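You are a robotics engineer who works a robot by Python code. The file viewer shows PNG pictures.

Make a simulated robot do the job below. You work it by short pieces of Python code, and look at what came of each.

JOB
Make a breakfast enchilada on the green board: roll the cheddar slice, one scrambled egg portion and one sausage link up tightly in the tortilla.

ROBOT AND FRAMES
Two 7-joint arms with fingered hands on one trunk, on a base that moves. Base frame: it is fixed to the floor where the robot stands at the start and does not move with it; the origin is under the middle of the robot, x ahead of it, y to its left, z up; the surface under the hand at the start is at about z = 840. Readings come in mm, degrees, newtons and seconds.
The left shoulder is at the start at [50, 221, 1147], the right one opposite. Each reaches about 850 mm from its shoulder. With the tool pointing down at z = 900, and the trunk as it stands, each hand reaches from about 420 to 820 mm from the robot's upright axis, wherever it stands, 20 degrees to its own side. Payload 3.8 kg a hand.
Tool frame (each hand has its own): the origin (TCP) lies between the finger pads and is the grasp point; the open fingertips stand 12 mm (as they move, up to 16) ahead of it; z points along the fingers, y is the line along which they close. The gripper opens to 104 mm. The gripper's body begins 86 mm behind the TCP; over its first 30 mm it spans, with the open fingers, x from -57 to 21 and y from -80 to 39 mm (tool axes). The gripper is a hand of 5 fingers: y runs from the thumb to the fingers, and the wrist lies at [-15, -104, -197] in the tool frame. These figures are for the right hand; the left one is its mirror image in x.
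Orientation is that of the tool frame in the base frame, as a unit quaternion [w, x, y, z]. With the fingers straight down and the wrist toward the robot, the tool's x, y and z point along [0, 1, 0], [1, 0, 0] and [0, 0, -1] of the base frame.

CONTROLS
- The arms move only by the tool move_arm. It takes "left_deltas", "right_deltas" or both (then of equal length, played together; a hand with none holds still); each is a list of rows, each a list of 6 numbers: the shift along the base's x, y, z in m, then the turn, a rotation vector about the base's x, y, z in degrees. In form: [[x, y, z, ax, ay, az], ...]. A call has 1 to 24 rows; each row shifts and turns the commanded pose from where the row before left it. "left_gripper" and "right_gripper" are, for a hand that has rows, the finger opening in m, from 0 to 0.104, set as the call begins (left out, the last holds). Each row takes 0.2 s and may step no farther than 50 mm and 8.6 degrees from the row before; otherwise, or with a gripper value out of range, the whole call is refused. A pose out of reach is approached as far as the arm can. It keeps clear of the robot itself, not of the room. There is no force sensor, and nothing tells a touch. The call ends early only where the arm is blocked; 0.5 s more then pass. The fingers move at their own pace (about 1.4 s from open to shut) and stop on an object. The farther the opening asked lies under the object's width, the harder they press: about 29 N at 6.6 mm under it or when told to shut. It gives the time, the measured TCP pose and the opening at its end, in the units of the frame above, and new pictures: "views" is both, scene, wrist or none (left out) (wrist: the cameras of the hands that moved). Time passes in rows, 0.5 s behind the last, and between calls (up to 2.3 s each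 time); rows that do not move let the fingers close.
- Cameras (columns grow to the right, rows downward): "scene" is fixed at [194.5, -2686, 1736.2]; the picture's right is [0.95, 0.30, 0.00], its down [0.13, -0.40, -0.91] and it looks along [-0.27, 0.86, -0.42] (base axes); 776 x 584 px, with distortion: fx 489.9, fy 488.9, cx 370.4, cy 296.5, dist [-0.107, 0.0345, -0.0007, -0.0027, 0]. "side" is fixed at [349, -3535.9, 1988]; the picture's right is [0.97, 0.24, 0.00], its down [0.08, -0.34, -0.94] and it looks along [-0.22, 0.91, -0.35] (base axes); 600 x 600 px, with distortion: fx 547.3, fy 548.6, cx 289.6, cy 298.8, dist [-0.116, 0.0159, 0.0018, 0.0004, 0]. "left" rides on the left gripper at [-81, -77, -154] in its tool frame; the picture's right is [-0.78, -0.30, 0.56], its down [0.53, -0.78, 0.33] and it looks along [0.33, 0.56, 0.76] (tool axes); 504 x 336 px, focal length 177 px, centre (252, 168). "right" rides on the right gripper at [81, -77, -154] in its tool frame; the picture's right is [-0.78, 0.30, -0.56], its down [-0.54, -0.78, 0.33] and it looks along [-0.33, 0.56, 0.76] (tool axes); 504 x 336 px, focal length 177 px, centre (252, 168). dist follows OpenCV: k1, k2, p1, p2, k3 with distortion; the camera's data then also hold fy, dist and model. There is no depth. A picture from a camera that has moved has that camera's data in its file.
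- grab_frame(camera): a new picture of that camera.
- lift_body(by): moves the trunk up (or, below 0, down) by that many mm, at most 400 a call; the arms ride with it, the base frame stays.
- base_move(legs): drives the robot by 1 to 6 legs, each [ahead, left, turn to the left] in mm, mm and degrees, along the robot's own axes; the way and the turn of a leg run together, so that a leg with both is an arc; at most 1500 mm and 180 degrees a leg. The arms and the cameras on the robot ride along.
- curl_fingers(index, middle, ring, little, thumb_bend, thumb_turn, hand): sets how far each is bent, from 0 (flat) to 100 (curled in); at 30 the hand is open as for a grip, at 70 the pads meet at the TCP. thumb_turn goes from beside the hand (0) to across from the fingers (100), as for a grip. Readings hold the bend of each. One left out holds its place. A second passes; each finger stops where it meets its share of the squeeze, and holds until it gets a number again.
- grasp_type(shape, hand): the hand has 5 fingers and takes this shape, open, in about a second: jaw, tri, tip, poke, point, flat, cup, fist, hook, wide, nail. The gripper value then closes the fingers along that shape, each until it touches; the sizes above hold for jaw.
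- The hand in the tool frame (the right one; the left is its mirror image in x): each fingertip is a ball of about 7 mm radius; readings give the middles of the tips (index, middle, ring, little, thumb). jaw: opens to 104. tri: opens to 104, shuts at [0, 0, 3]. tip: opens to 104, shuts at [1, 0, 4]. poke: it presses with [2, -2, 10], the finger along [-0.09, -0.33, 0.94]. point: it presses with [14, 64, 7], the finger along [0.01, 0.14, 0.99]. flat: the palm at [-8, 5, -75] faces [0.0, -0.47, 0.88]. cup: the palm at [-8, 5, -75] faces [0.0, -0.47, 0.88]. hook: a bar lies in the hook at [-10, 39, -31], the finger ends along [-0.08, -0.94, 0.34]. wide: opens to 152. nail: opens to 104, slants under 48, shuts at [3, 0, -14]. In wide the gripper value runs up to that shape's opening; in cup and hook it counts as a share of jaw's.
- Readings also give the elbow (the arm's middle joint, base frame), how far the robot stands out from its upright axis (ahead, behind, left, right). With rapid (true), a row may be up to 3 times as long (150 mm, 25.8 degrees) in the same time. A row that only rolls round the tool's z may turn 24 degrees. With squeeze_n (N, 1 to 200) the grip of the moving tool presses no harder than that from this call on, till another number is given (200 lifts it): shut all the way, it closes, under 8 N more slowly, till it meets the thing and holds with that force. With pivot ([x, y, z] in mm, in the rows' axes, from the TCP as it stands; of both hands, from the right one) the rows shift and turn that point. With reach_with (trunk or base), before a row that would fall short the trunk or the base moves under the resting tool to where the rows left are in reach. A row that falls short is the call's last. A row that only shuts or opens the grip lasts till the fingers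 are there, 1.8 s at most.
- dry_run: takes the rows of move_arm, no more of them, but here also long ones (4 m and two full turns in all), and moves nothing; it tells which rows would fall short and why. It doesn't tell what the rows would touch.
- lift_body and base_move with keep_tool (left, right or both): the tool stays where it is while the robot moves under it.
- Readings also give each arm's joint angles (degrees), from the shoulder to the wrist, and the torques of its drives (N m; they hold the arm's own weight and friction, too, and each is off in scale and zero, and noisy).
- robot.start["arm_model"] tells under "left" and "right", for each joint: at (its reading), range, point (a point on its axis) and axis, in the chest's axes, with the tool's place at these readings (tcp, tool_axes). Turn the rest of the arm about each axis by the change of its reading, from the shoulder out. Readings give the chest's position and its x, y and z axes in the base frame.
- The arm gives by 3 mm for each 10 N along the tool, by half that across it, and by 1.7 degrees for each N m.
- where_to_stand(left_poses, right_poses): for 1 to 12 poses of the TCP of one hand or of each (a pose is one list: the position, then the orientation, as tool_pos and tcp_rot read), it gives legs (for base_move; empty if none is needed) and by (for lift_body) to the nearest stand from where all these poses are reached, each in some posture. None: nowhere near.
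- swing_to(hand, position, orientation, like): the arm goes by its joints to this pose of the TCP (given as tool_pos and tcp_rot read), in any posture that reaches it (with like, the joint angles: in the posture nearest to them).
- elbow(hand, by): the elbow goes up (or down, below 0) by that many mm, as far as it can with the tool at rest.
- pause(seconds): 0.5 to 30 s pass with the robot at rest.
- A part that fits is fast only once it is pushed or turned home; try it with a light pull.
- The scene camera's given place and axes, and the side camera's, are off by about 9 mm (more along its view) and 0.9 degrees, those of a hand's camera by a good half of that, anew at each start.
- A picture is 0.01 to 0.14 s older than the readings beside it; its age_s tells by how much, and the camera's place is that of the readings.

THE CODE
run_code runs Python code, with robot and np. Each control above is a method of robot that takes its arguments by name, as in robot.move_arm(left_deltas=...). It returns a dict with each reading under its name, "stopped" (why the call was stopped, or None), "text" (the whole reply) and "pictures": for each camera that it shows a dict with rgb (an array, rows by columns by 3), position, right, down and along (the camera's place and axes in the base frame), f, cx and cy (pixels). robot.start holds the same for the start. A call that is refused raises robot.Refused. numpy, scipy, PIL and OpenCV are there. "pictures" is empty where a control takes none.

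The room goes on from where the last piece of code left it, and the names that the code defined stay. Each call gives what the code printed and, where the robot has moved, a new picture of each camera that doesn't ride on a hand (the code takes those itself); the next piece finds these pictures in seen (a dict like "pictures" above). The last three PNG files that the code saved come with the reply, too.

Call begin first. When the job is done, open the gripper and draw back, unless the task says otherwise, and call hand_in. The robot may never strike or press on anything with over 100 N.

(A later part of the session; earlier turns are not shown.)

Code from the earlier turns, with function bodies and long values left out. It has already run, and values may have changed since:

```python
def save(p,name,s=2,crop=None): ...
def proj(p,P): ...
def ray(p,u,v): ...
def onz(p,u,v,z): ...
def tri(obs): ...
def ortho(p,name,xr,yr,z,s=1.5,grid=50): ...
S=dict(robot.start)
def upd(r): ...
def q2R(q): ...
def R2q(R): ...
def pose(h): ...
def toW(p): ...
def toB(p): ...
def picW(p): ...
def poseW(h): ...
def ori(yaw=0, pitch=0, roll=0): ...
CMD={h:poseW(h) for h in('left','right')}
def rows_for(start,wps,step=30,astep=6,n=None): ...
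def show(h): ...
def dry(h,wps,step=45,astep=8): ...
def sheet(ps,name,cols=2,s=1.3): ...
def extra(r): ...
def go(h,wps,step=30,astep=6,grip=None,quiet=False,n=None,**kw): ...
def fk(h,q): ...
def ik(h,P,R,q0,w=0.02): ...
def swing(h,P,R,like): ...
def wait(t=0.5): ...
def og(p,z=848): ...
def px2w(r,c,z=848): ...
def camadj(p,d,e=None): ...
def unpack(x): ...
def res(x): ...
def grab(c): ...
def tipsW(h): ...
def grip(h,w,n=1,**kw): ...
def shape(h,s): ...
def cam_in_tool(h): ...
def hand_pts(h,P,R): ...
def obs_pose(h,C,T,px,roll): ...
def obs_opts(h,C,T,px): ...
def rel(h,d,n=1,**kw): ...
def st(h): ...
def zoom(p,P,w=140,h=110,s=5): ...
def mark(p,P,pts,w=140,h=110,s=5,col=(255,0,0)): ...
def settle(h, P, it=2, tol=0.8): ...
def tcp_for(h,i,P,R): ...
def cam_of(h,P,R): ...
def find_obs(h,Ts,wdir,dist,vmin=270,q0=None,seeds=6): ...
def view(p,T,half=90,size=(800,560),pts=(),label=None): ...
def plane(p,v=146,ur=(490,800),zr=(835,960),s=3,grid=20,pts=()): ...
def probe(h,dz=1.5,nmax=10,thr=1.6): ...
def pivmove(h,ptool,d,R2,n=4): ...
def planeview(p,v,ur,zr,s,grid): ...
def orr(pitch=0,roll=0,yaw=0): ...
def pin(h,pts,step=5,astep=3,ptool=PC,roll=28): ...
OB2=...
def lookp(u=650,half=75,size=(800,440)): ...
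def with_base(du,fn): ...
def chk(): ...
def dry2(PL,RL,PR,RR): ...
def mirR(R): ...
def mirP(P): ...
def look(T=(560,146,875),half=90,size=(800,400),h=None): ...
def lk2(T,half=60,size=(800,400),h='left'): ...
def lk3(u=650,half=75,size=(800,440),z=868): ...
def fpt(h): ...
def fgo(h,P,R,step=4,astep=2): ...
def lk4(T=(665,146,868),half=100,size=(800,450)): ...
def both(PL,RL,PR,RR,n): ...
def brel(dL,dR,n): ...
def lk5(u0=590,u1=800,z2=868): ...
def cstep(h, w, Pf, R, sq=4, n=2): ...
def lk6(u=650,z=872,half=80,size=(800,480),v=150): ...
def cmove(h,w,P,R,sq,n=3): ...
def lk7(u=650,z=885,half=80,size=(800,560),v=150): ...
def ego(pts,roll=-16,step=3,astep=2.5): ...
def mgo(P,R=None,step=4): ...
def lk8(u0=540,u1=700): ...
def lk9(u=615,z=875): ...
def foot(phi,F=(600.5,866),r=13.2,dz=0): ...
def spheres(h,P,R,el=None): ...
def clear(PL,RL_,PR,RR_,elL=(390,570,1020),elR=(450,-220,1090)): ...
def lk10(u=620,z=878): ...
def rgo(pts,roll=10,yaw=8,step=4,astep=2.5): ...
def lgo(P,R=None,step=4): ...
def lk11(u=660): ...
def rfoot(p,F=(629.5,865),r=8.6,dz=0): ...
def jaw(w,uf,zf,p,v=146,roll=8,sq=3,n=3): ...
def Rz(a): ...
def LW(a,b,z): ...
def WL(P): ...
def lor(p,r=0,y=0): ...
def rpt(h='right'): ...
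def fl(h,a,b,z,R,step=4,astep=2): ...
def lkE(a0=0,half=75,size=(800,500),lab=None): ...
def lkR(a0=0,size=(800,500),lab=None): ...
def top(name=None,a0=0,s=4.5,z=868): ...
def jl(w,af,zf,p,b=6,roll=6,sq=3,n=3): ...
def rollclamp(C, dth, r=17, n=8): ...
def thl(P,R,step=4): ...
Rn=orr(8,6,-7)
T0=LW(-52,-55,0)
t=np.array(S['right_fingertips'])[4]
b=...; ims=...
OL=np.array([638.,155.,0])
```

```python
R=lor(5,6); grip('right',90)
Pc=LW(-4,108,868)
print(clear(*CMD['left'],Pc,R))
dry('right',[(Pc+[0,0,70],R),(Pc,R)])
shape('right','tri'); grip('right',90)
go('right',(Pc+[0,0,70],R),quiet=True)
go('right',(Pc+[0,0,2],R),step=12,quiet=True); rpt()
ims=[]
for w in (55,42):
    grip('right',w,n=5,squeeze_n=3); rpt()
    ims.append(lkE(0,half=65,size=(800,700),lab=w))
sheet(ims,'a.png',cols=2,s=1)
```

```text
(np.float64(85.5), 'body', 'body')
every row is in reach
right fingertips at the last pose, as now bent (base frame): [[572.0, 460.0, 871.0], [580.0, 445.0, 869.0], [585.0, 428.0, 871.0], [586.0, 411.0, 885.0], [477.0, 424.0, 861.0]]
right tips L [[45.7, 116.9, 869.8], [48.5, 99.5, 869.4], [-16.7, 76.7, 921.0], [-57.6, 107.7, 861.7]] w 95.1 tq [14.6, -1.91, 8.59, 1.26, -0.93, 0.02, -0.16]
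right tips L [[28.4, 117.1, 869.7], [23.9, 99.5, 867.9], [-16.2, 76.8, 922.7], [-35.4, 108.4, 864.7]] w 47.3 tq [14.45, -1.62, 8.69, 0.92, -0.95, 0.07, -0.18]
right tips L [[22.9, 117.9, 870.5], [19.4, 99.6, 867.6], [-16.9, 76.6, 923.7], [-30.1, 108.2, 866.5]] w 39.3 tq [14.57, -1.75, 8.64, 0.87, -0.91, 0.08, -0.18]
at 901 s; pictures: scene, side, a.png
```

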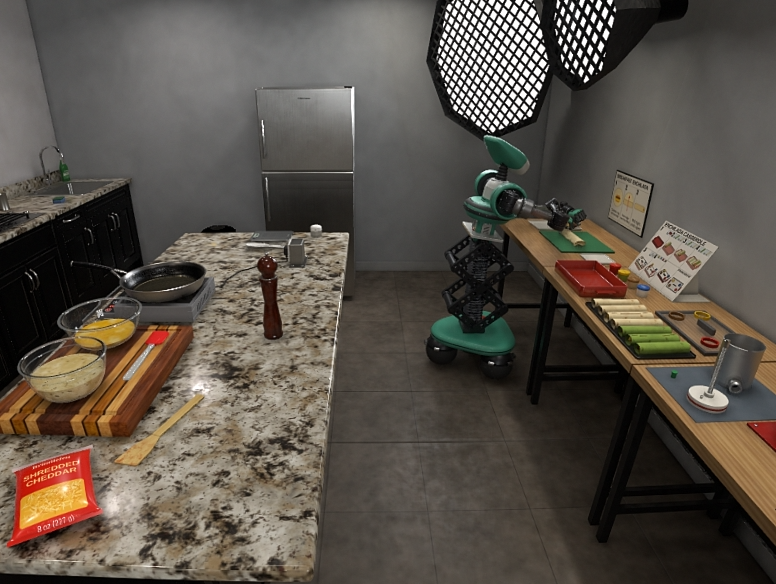

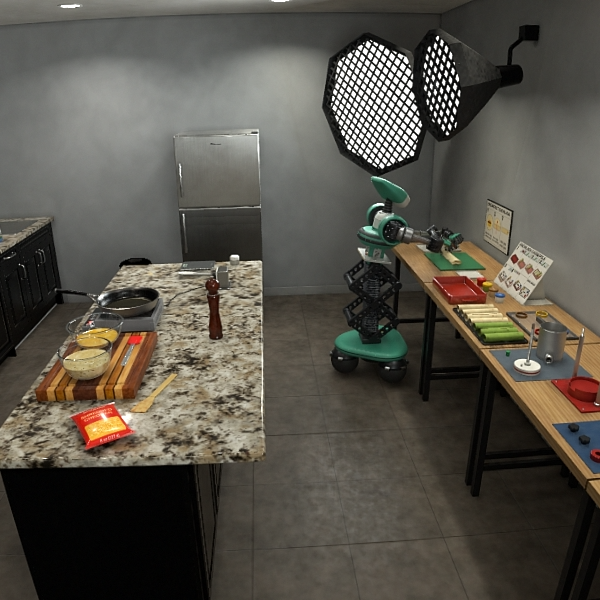

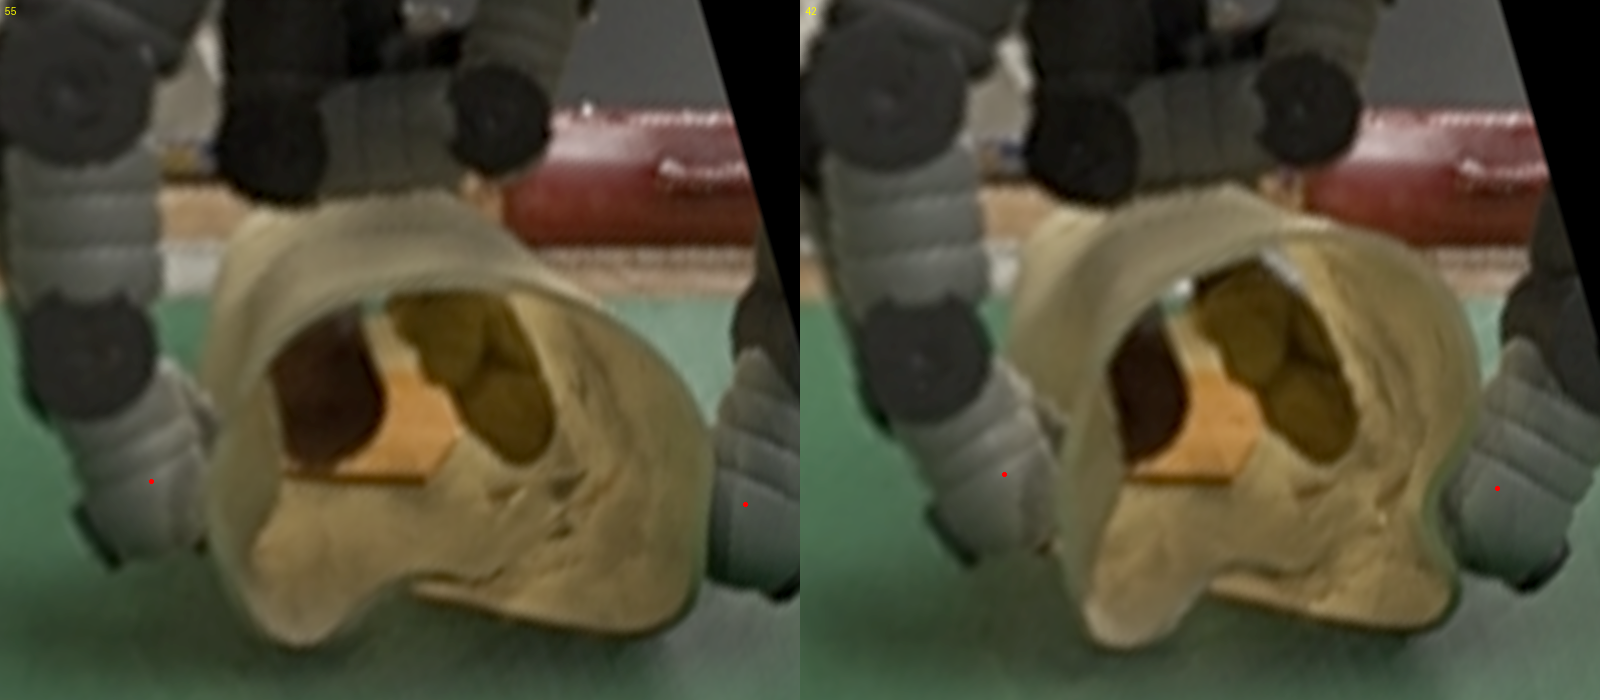

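```python
grip('right',90,n=4)
rel('right',(0,0,60),n=4)
shape('right','jaw'); grip('right',60)
Rt=lor(-5,4)
go('right',(LW(20,6,935)-Rt.apply(fpt('right')),Rt),quiet=True)
fl('right',21,6,903,Rt,step=10)
ims=[lkE(0,half=85),lkR(0)]
for z in (895,891,888):
    fl('right',21,6,z,Rt,step=3)
ims+=[lkE(0,half=85),lkR(0)]
sheet(ims,'a.png',cols=2,s=0.9)
```

```text
right tips L [[20.7, 14.1, 903.9], [20.6, -2.4, 901.4], [22.4, -19.3, 904.8], [-53.3, 7.8, 910.6]] w 60.6 tq [14.18, -0.74, 8.95, 0.66, -0.8, 0.13, -0.17]
right tips L [[21.3, 14.0, 896.7], [21.2, -2.4, 894.2], [23.0, -19.3, 897.6], [-52.7, 7.7, 903.4]] w 60.6 tq [14.33, 0.08, 8.82, 0.95, -0.87, 0.21, -0.13]
right tips L [[19.9, 14.6, 893.7], [19.8, -1.9, 891.2], [21.6, -18.8, 894.6], [-54.1, 8.2, 900.4]] w 60.6 tq [14.33, -0.75, 8.71, 0.47, -0.87, 0.19, -0.13]
right tips L [[20.9, 14.4, 890.8], [20.8, -2.1, 888.4], [22.6, -19.0, 891.7], [-53.1, 8.0, 897.2]] w 60.6 tq [14.01, -0.38, 8.2, 0.73, -0.59, 0.1, -0.14]
at 911 s; pictures: scene, side, a.png
```

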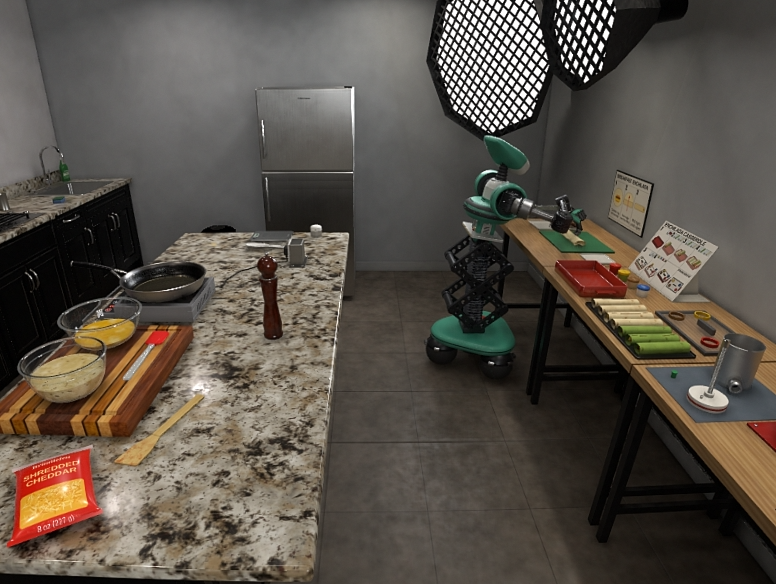

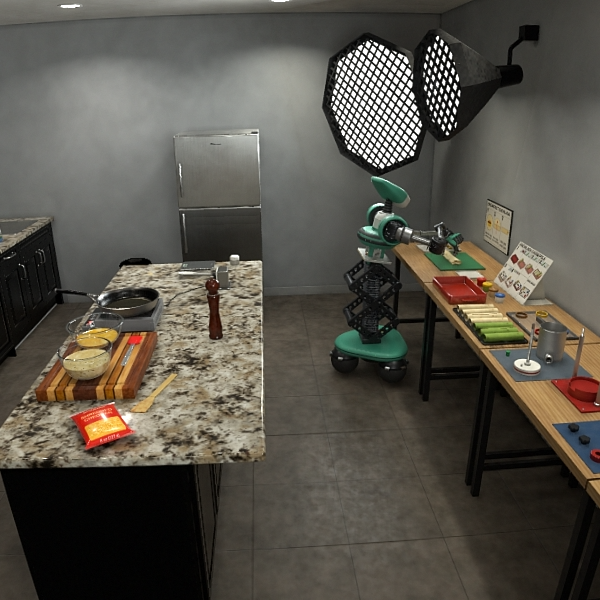

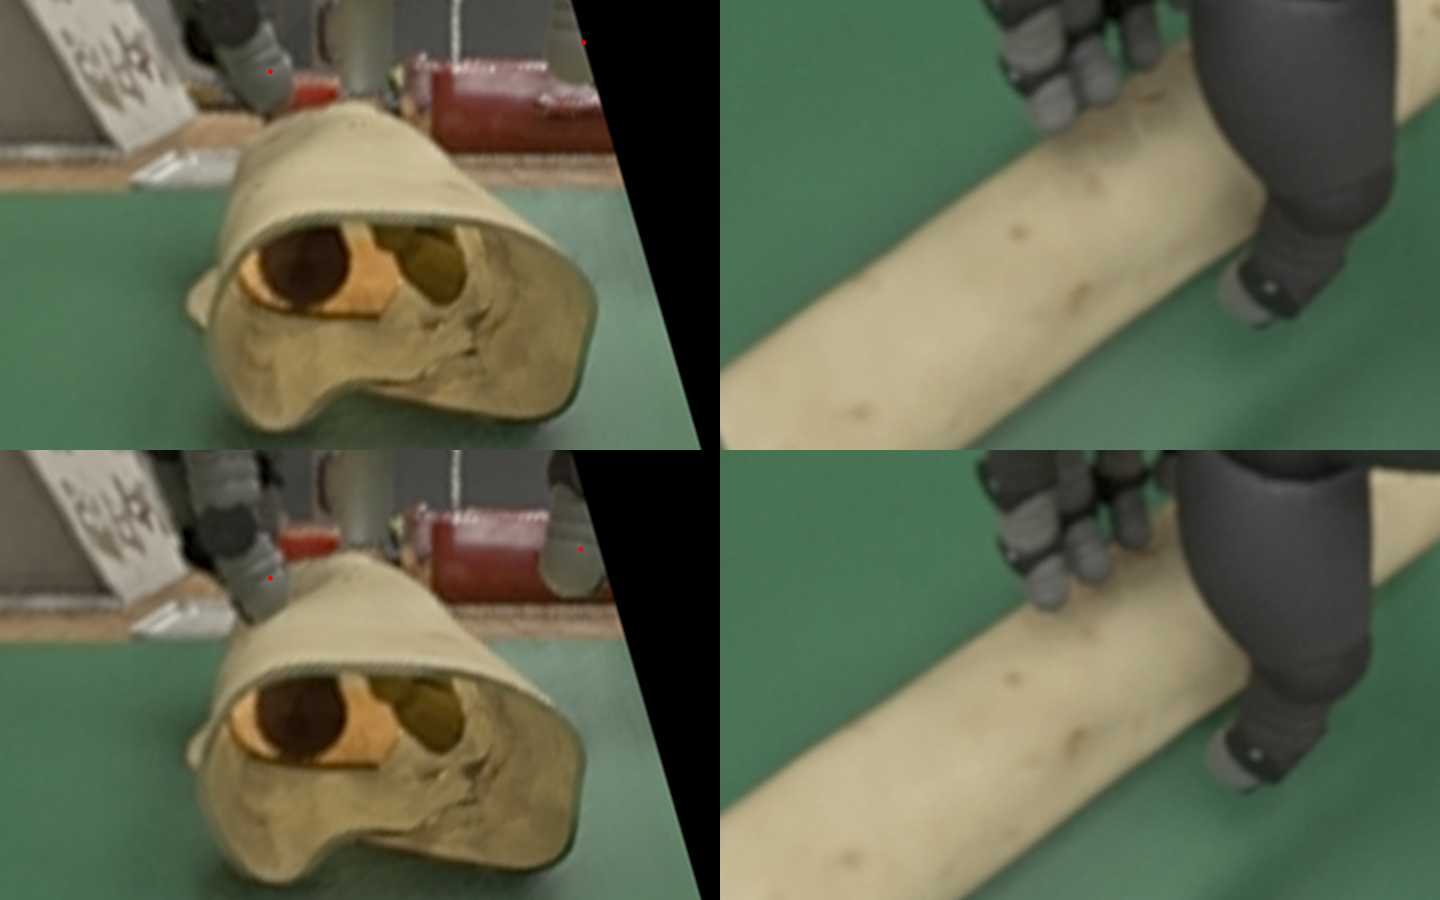

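```python
ims=[]
fl('right',20,6,886,Rt,step=2)
for a_,z in ((13,886.5),(6,887.5),(-1,888)):
    fl('right',a_,6,z,Rt,step=2)
    ims+=[lkE(0,half=85,lab=a_),lkR(0)]
sheet(ims,'a.png',cols=2,s=0.9)
```

```text
right tips L [[19.1, 14.6, 888.7], [19.5, -1.7, 886.0], [20.9, -18.7, 889.6], [-55.0, 8.1, 894.8]] w 60.5 tq [12.05, 0.16, 6.8, 0.6, -0.15, -0.21, -0.19]
right tips L [[10.9, 14.1, 891.8], [9.0, -2.3, 889.5], [12.7, -19.2, 892.7], [-63.2, 7.6, 897.7]] w 59.7 tq [12.03, -0.09, 6.53, -0.11, 0.04, -0.33, -0.23]
right tips L [[6.7, 14.6, 892.2], [7.3, -2.0, 890.3], [8.5, -18.8, 893.2], [-67.3, 8.3, 898.2]] w 60.5 tq [11.36, -0.68, 6.47, 0.45, -0.15, -0.2, -0.14]
right tips L [[-1.1, 12.9, 893.2], [0.2, -3.9, 891.1], [0.7, -20.4, 894.2], [-75.2, 6.6, 899.2]] w 60.6 tq [11.83, 0.04, 6.71, 0.34, -0.04, -0.22, -0.22]
at 916 s; pictures: scene, side, a.png
```

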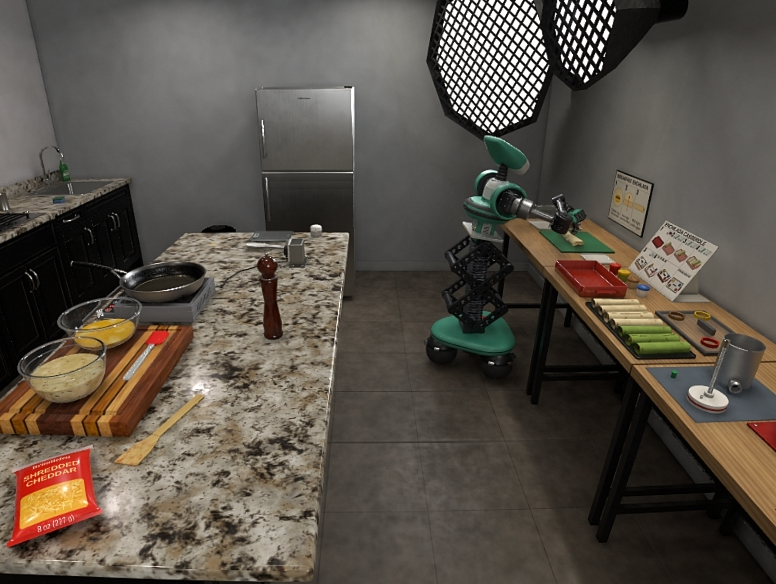

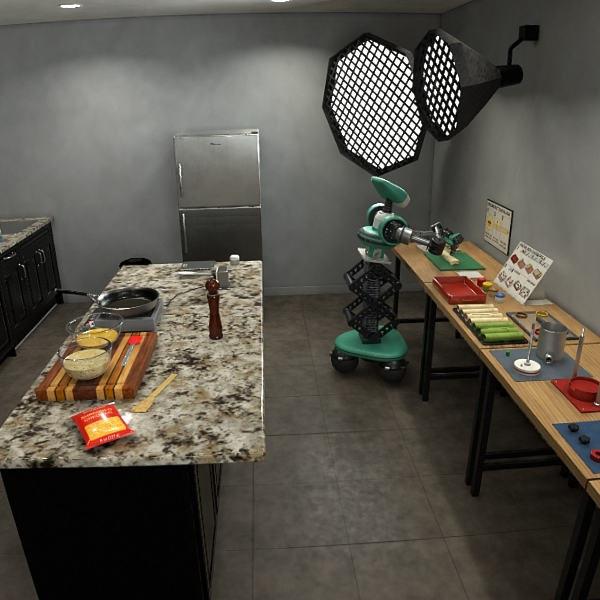

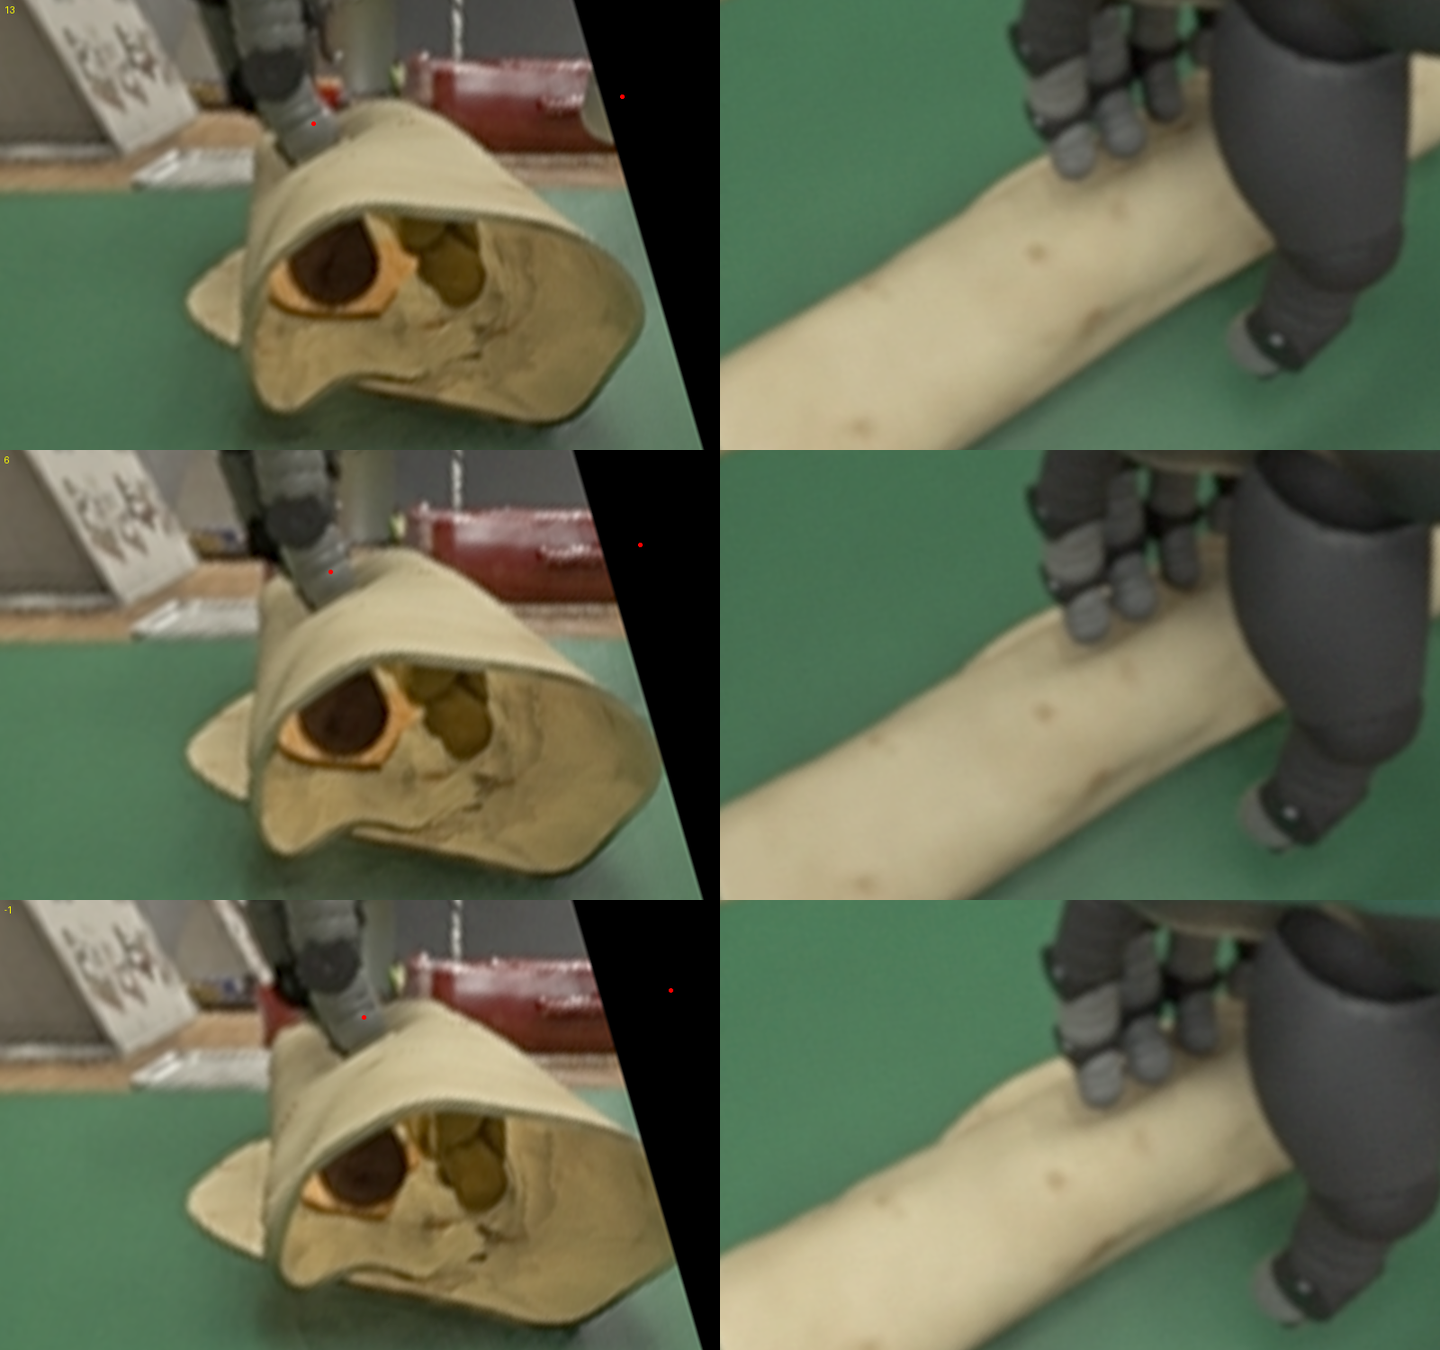

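```python
ims=[]
fl('right',-8,6,888,Rt,step=2)
ims+=[lkE(-5,half=85,lab=-8),lkR(0)]
fl('right',-8,6,905,Rt,step=3)
ims+=[lkE(-5,half=85,lab='off'),lkR(0)]
sheet(ims,'b.png',cols=2,s=0.9)
rel('right',(5,0,30),n=3)
go('right',((640,55,965),orr(-30,8)),quiet=True)
top('a.png',a0=-5)
```

```text
right tips L [[-7.0, 14.5, 894.7], [-5.7, -2.3, 892.5], [-5.2, -18.9, 895.6], [-81.1, 8.1, 900.6]] w 60.6 tq [9.79, -0.19, 5.17, 0.79, 0.6, -0.37, -0.15]
right tips L [[-10.9, 14.0, 907.2], [-11.0, -1.9, 904.8], [-9.1, -19.3, 908.1], [-84.9, 7.6, 913.7]] w 60.0 tq [13.98, -0.08, 8.69, 0.8, -0.75, 0.13, -0.2]
cam L [  19.  -41. 1156.]
at 921 s; pictures: scene, side, b.png, a.png
```

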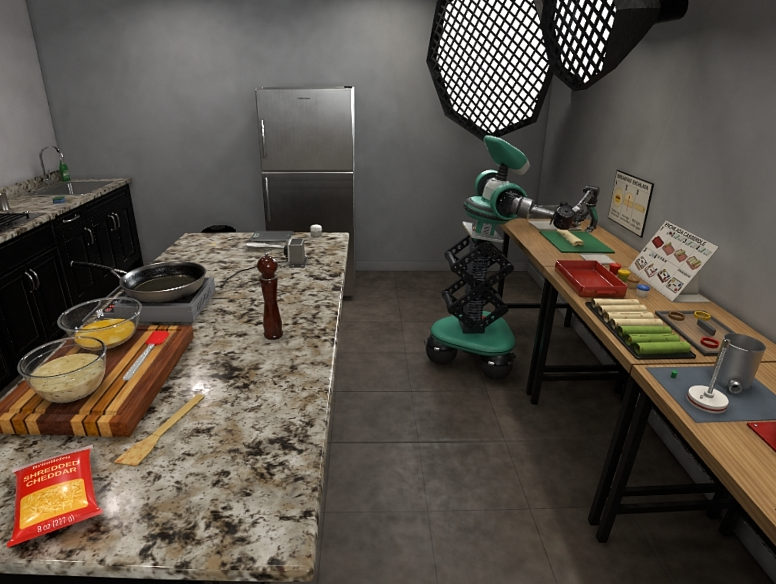

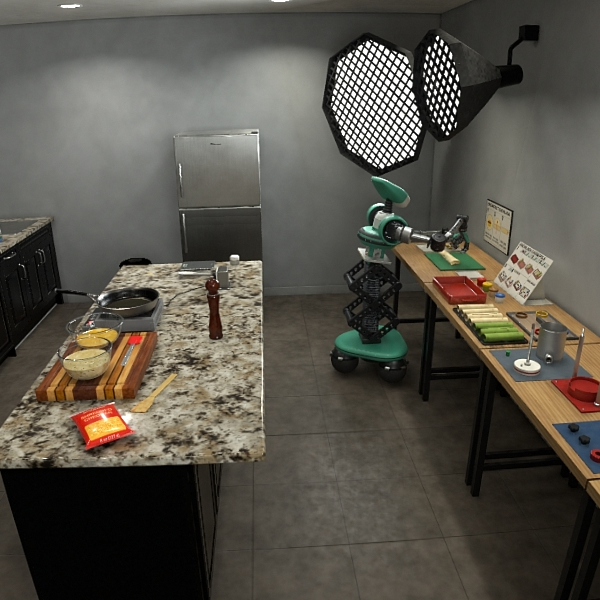

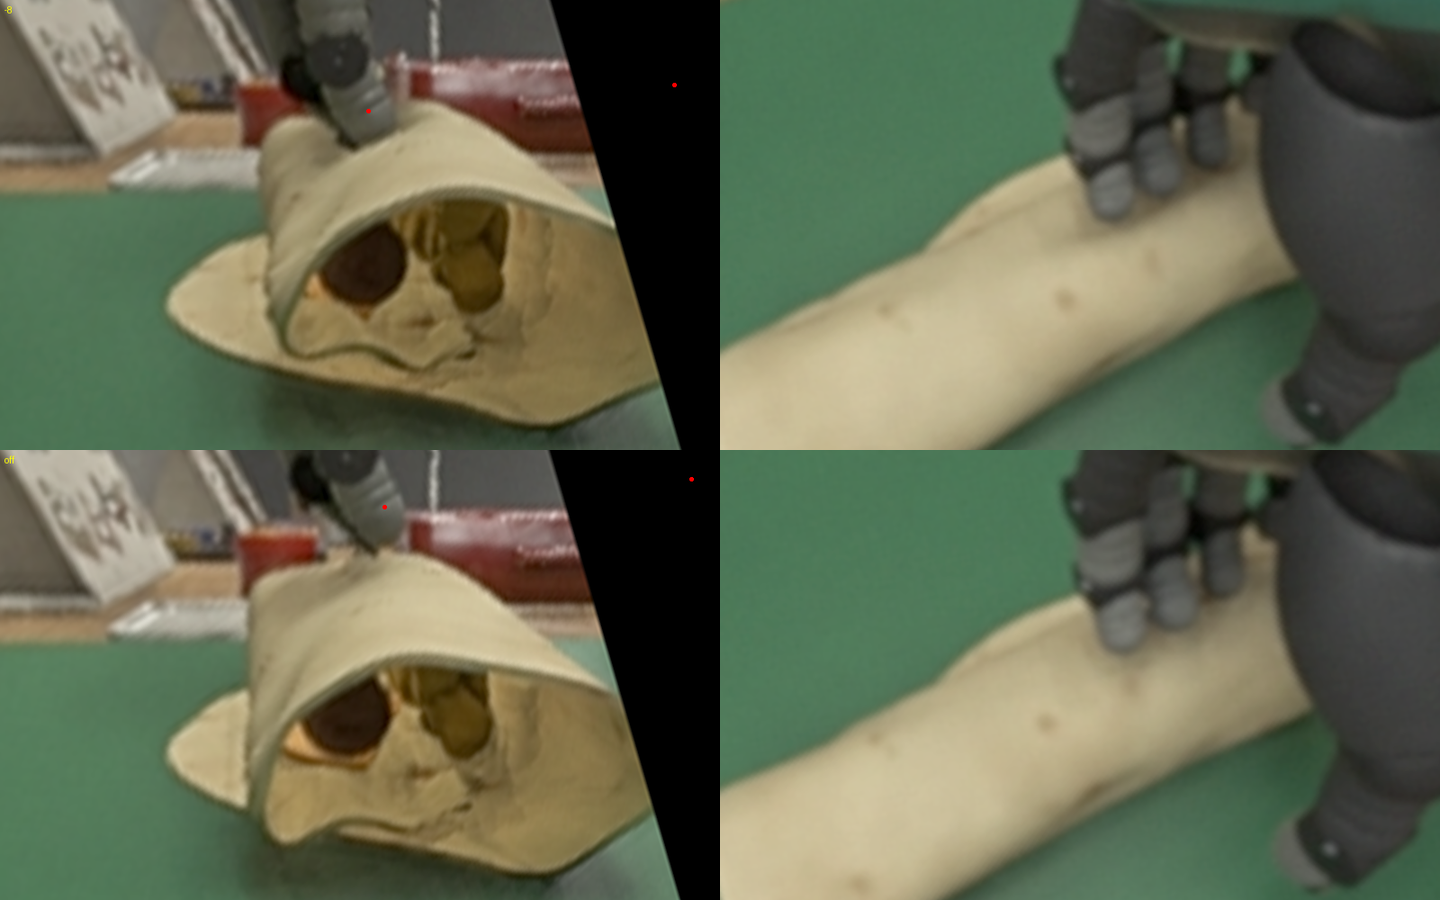

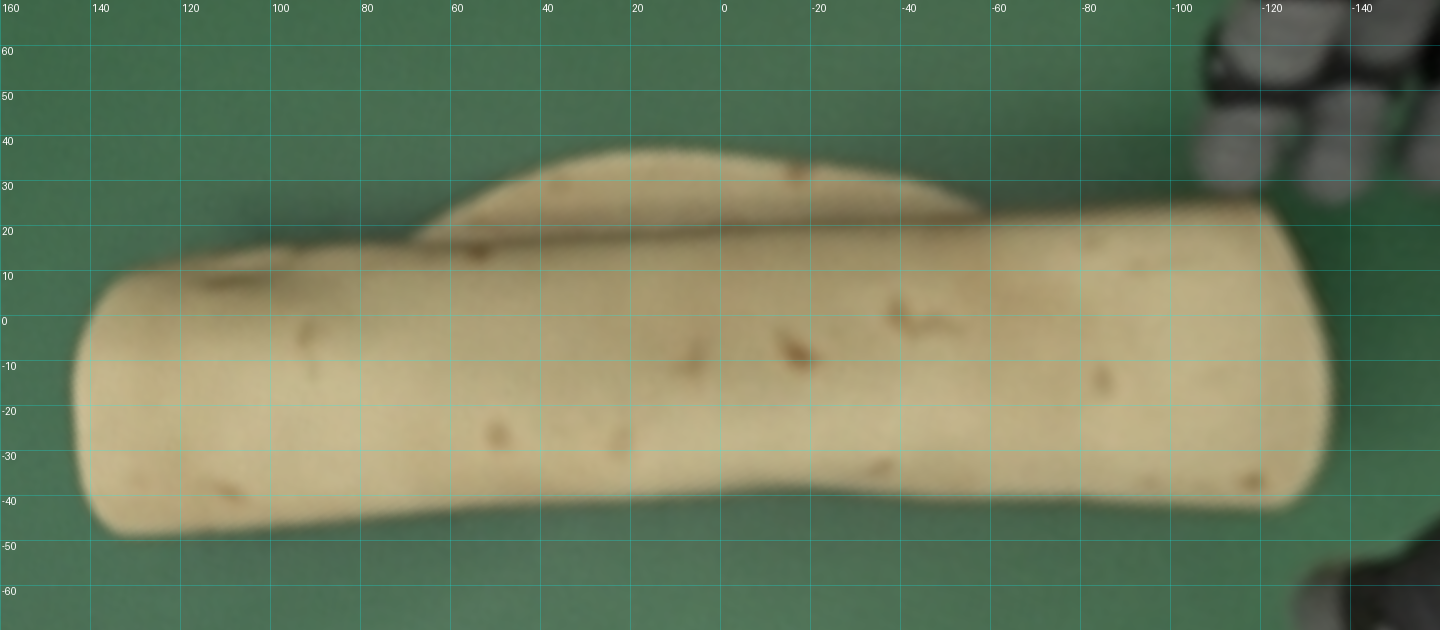

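```python
fR=np.array([-2.5,45/2+6.5,3.5])
for pr,rr in ((-7,8),(-7,12),(0,10)):
  RR=lor(pr,rr); PRr=LW(22,-6,870)-RR.apply(fR)
  for pl,rl,wl in ((-37,-7,70),(-45,-10,70),(-45,-15,70),(-50,-12,70),(-45,-20,70)):
    RL=lor(pl,rl); fL=np.array([2.5,wl/2+6.5,3.5]); PL=LW(28,31,860)-RL.apply(fL)
    print(pr,rr,pl,rl,clear(PL,RL,PRr,RR))
```

```text
-7 8 -37 -7 (np.float64(9.5), 'thumb', 'body')
-7 8 -45 -10 (np.float64(10.3), 'thumb', 'body')
-7 8 -45 -15 (np.float64(14.5), 'thumb', 'body')
-7 8 -50 -12 (np.float64(12.2), 'thumb', 'body')
-7 8 -45 -20 (np.float64(18.7), 'thumb', 'body')
-7 12 -37 -7 (np.float64(14.9), 'thumb', 'body')
-7 12 -45 -10 (np.float64(15.9), 'thumb', 'body')
-7 12 -45 -15 (np.float64(20.1), 'thumb', 'body')
-7 12 -50 -12 (np.float64(17.8), 'thumb', 'body')
-7 12 -45 -20 (np.float64(24.3), 'thumb', 'body')
0 10 -37 -7 (np.float64(10.8), 'thumb', 'body')
0 10 -45 -10 (np.float64(13.6), 'thumb', 'body')
0 10 -45 -15 (np.float64(17.7), 'thumb', 'body')
0 10 -50 -12 (np.float64(16.5), 'thumb', 'body')
0 10 -45 -20 (np.float64(21.7), 'thumb', 'body')
at 921 s; pictures: none, as the robot has not moved
```

```python
go('left',((757,310,897),OB2[1]),quiet=True)
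grip('right',54)
R=lor(-22,9)
go('right',(LW(31,-6,925)-R.apply(fpt('right')),R),quiet=True)
fl('right',31,-6,885,R,step=10)
fl('right',28,-6,871,R,step=4)
ims=[lkE(-10,half=85,lab='set'),lkR(-10)]
fl('right',24,-6,870,lor(-16,9),step=2,astep=1.5)
ims+=[lkE(-10,half=85,lab=-16),lkR(-10)]
fl('right',24,-6,870,lor(-8,9),step=2,astep=1.5)
ims+=[lkE(-10,half=85,lab=-8),lkR(-10)]
sheet(ims,'a.png',cols=2,s=0.9)
```

```text
right tips L [[29.0, 0.9, 887.2], [27.8, -16.8, 884.7], [29.1, -33.3, 885.1], [-35.2, -6.0, 912.5]] w 53.4 tq [15.85, -0.05, 8.5, 1.19, -0.37, 0.19, -0.15]
right tips L [[26.8, 2.6, 872.6], [25.7, -15.2, 870.2], [27.1, -31.6, 870.7], [-37.3, -4.3, 898.0]] w 53.4 tq [15.93, 0.07, 8.6, 1.2, -0.34, 0.2, -0.16]
right tips L [[22.6, 3.3, 872.6], [21.7, -14.5, 870.0], [23.0, -31.0, 870.6], [-44.0, -3.7, 890.9]] w 53.8 tq [14.56, -0.25, 8.39, 1.03, -0.21, 0.07, -0.19]
right tips L [[24.0, 1.9, 872.5], [23.5, -15.9, 869.8], [24.7, -32.4, 870.6], [-44.5, -5.2, 881.4]] w 54.1 tq [13.66, 0.07, 8.22, 1.11, -0.54, 0.19, -0.18]
at 930 s; pictures: scene, side, a.png
```

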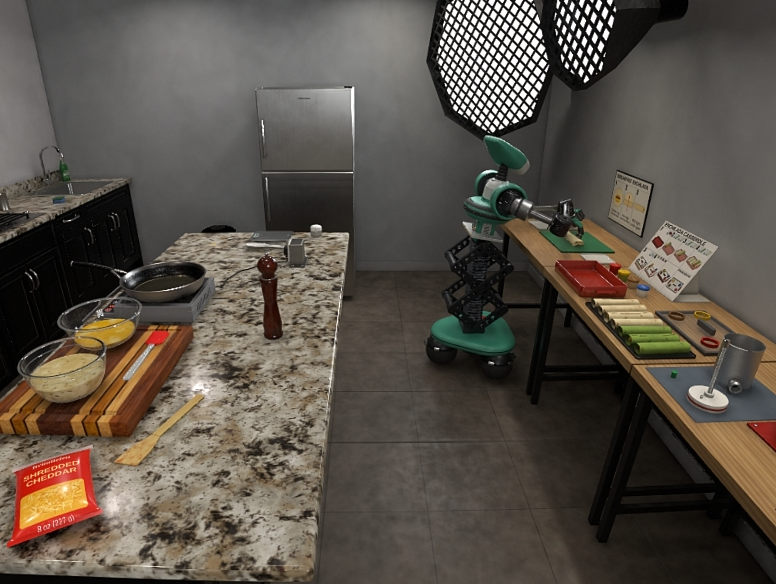

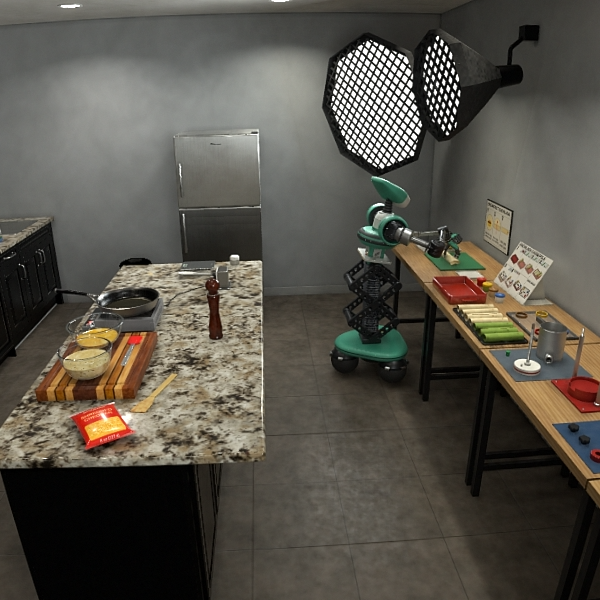

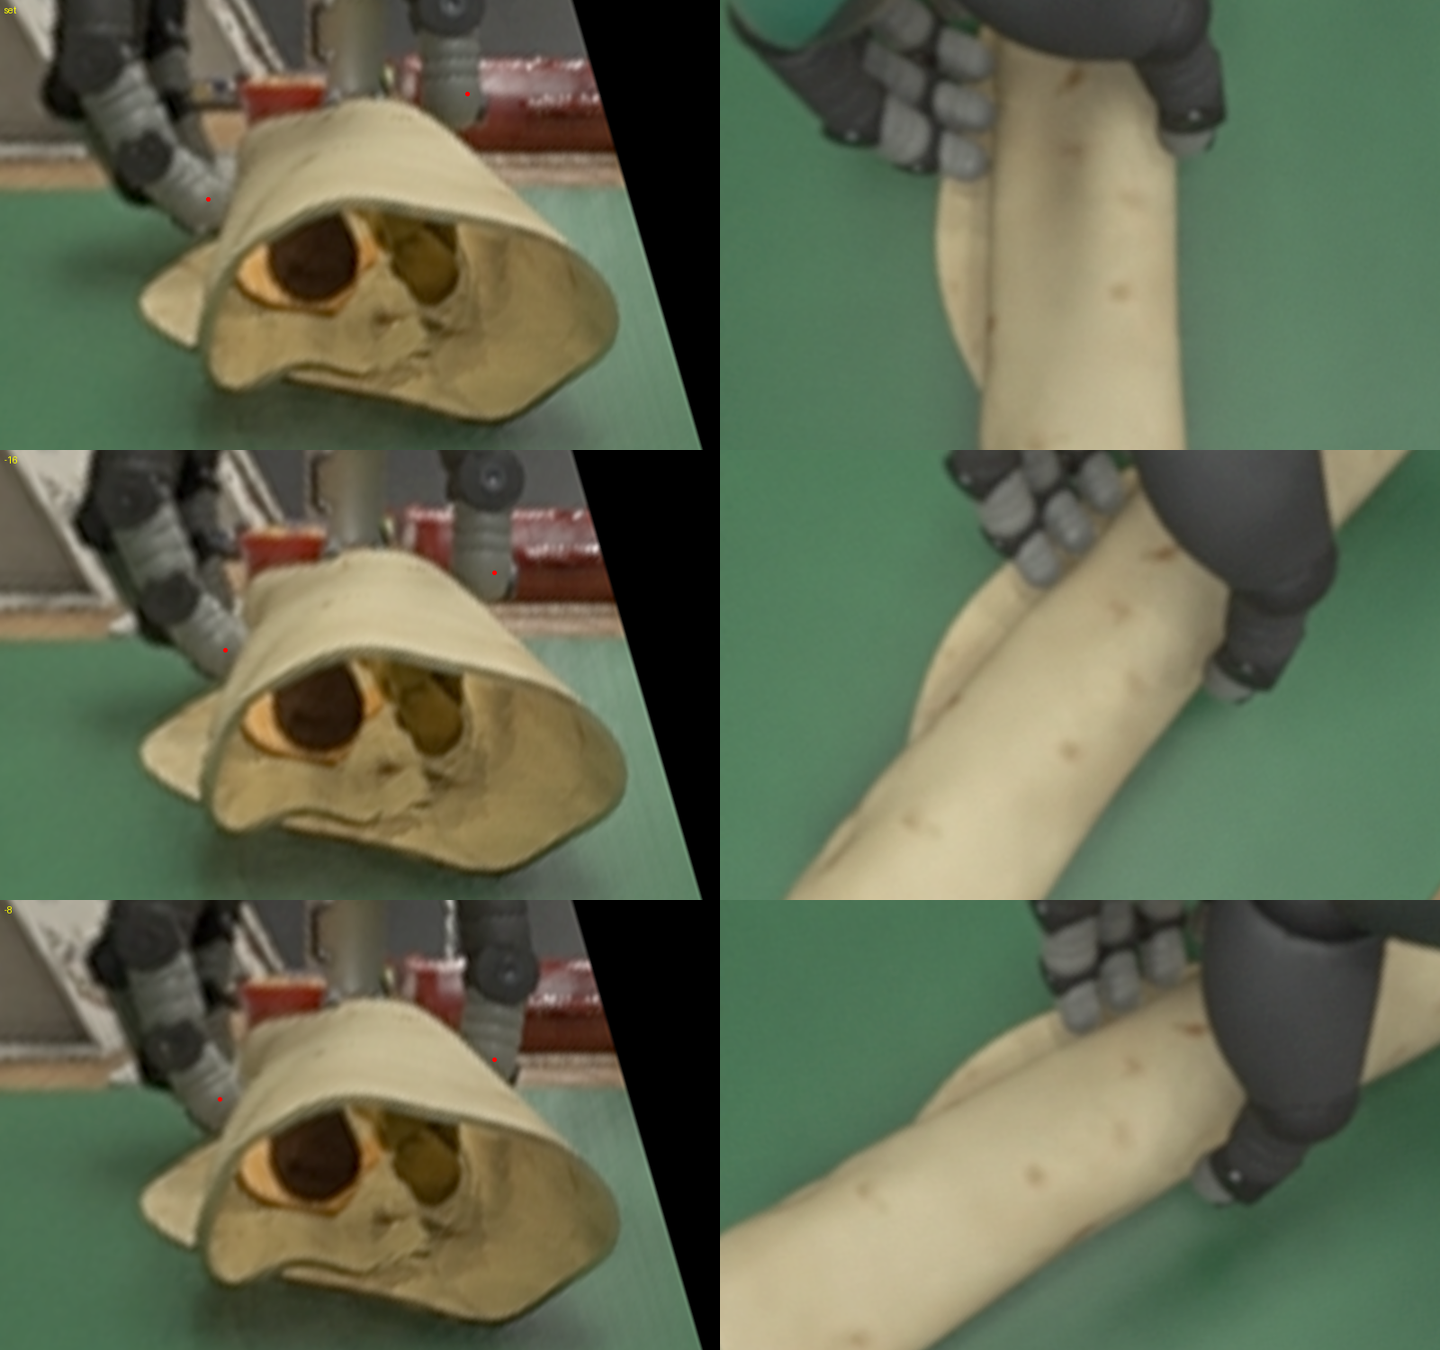

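```python
ims=[]
jl(48,23,869.5,-12,b=-6,roll=9,sq=3,n=4)
ims+=[lkE(-10,half=85,lab='48'),lkR(-10)]
fl('right',23,-6,869,lor(-6,9),step=2,astep=1.5)
ims+=[lkE(-10,half=85,lab=-6),lkR(-10)]
jl(38,19,869,-6,b=-6,roll=9,sq=5,n=6)
ims+=[lkE(-10,half=85,lab='clamp'),lkR(-10)]
sheet(ims,'a.png',cols=2,s=0.9)
```

```text
right tips L [[20.4, -0.3, 873.3], [20.4, -15.8, 870.7], [17.9, -34.2, 871.9], [-38.8, -6.4, 884.1]] w 44.5 tq [14.09, 0.05, 8.41, 1.36, -0.46, 0.38, -0.12]
right tips L [[20.4, 2.2, 873.5], [20.6, -15.6, 870.5], [17.5, -32.5, 870.7], [-40.4, -4.9, 878.4]] w 44.1 tq [12.44, 0.1, 6.92, 1.01, -0.37, 0.17, -0.13]
right tips L [[19.8, 1.6, 872.2], [19.2, -14.9, 869.2], [18.2, -32.2, 870.7], [-39.2, -3.3, 879.1]] w 43.6 tq [12.47, 0.16, 7.19, 0.76, -0.51, 0.16, -0.15]
at 934 s; pictures: scene, side, a.png
```

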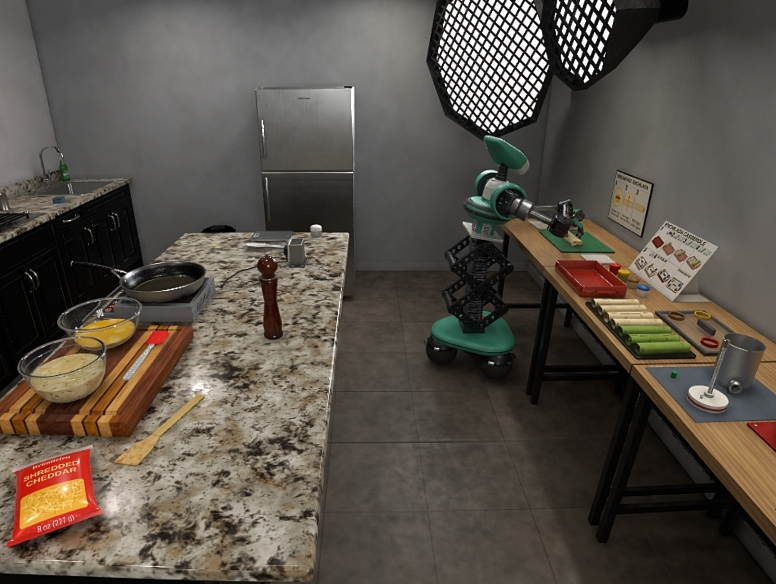

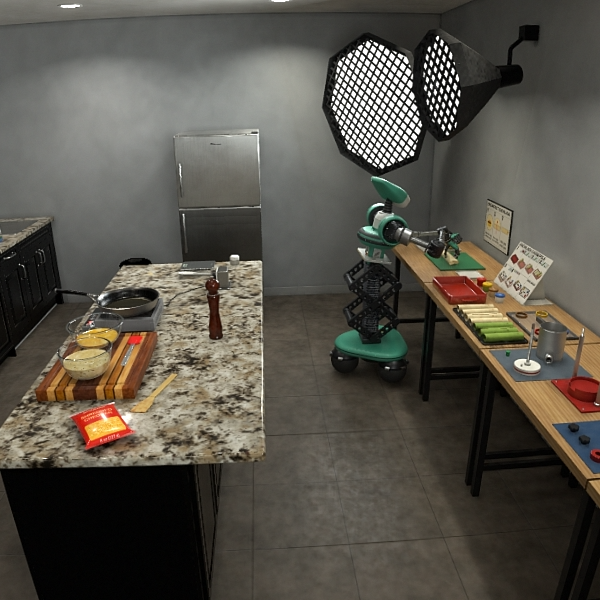

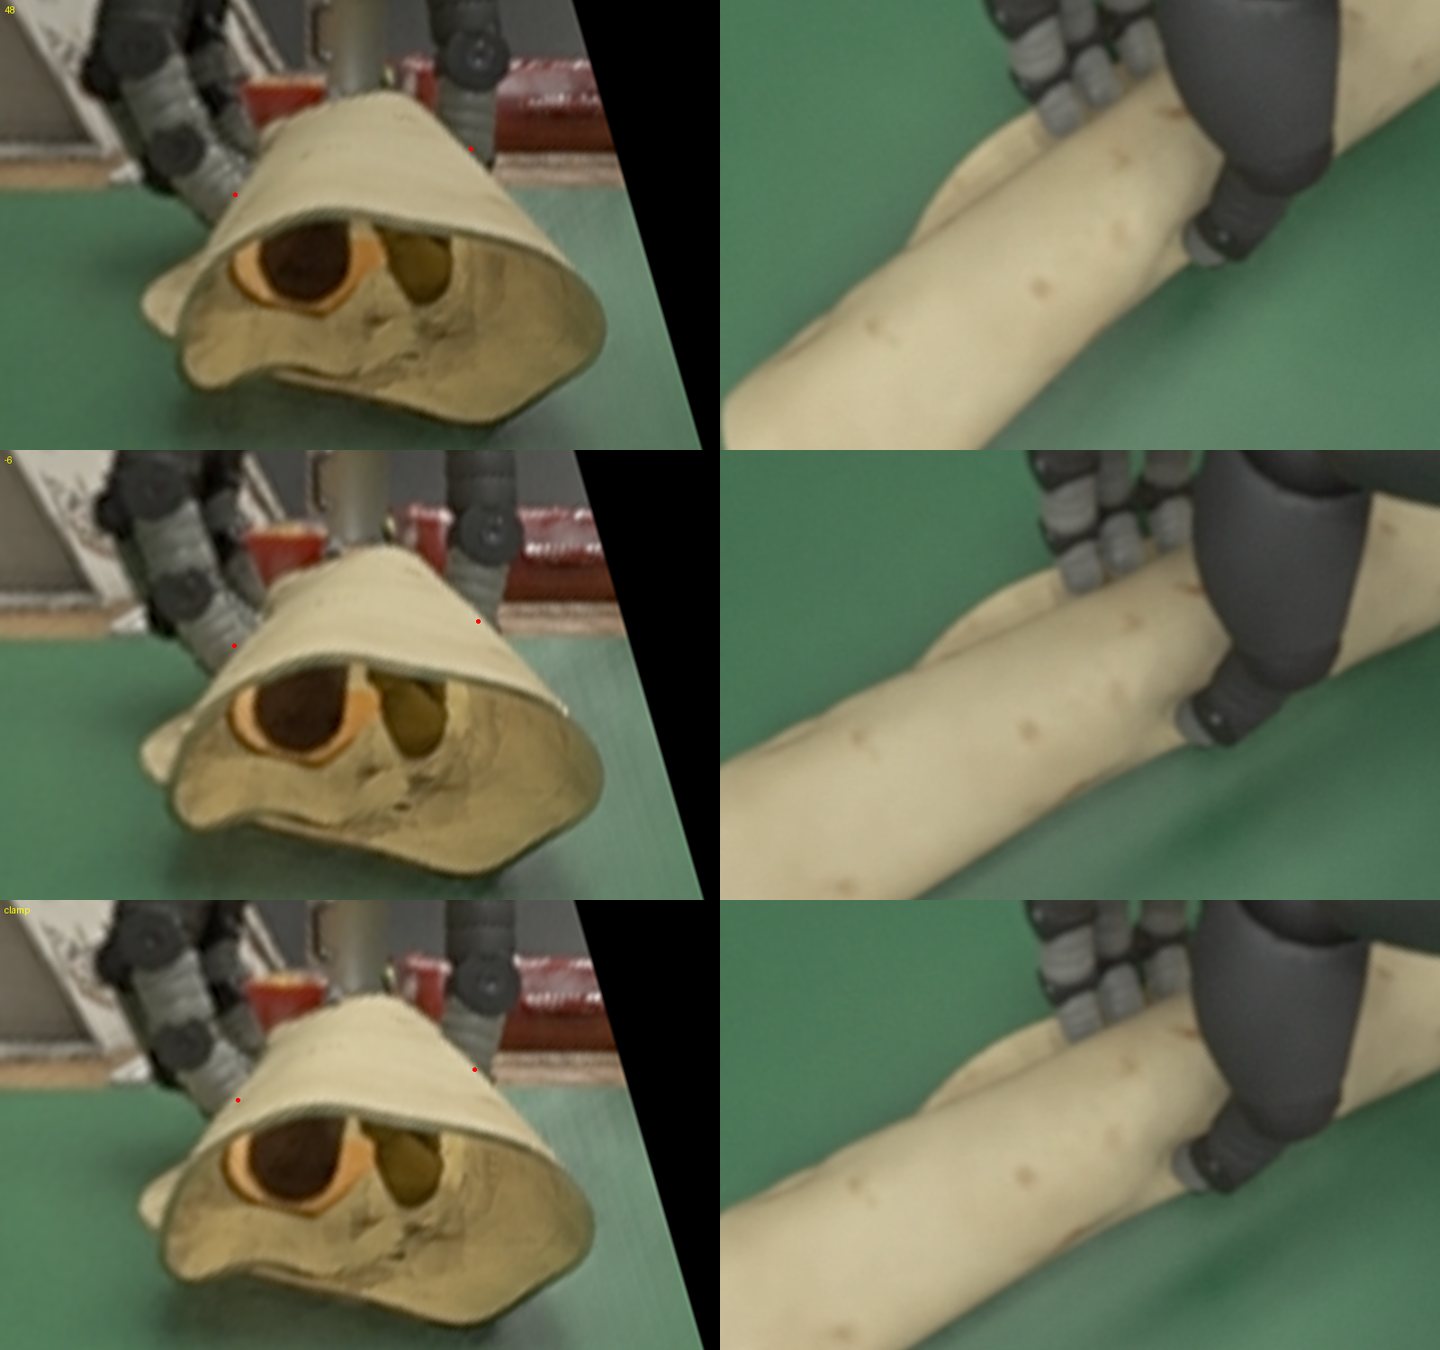

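```python
go('left',((745,310,950),OB2[1]),quiet=True)
shape('left','tri'); grip('left',70)
dry('left',[((710,260,955),orr(-42,-25))])
go('left',((710,260,955),orr(-42,-25)),quiet=True)
def lkL(a0=0,z=853,s=3.2,lab=None):
    a=grab('left')
    I=ortho(a,None,(OL[0]+a0-60,OL[0]+a0+65),(30,280),z,s,grid=10)
    return I
sheet([lkL(0),lkR(0,size=(800,400))],'a.png',cols=2,s=1)
Rp=orr(-38,-7)
dry('left',[((690,205,925),Rp),(LW(29,31,860)-Rp.apply(fpt('left')),Rp)])
```

```text
every row is in reach
left fingertips at the last pose, as now bent (base frame): [[636.0, 462.0, 930.0], [626.0, 476.0, 924.0], [610.0, 512.0, 991.0], [606.0, 525.0, 993.0], [572.0, 451.0, 984.0]]
every row is in reach
left fingertips at the last pose, as now bent (base frame): [[588.0, 371.0, 863.0], [581.0, 388.0, 861.0], [571.0, 409.0, 936.0], [570.0, 421.0, 941.0], [521.0, 360.0, 915.0]]
at 943 s; pictures: scene, side, a.png
```

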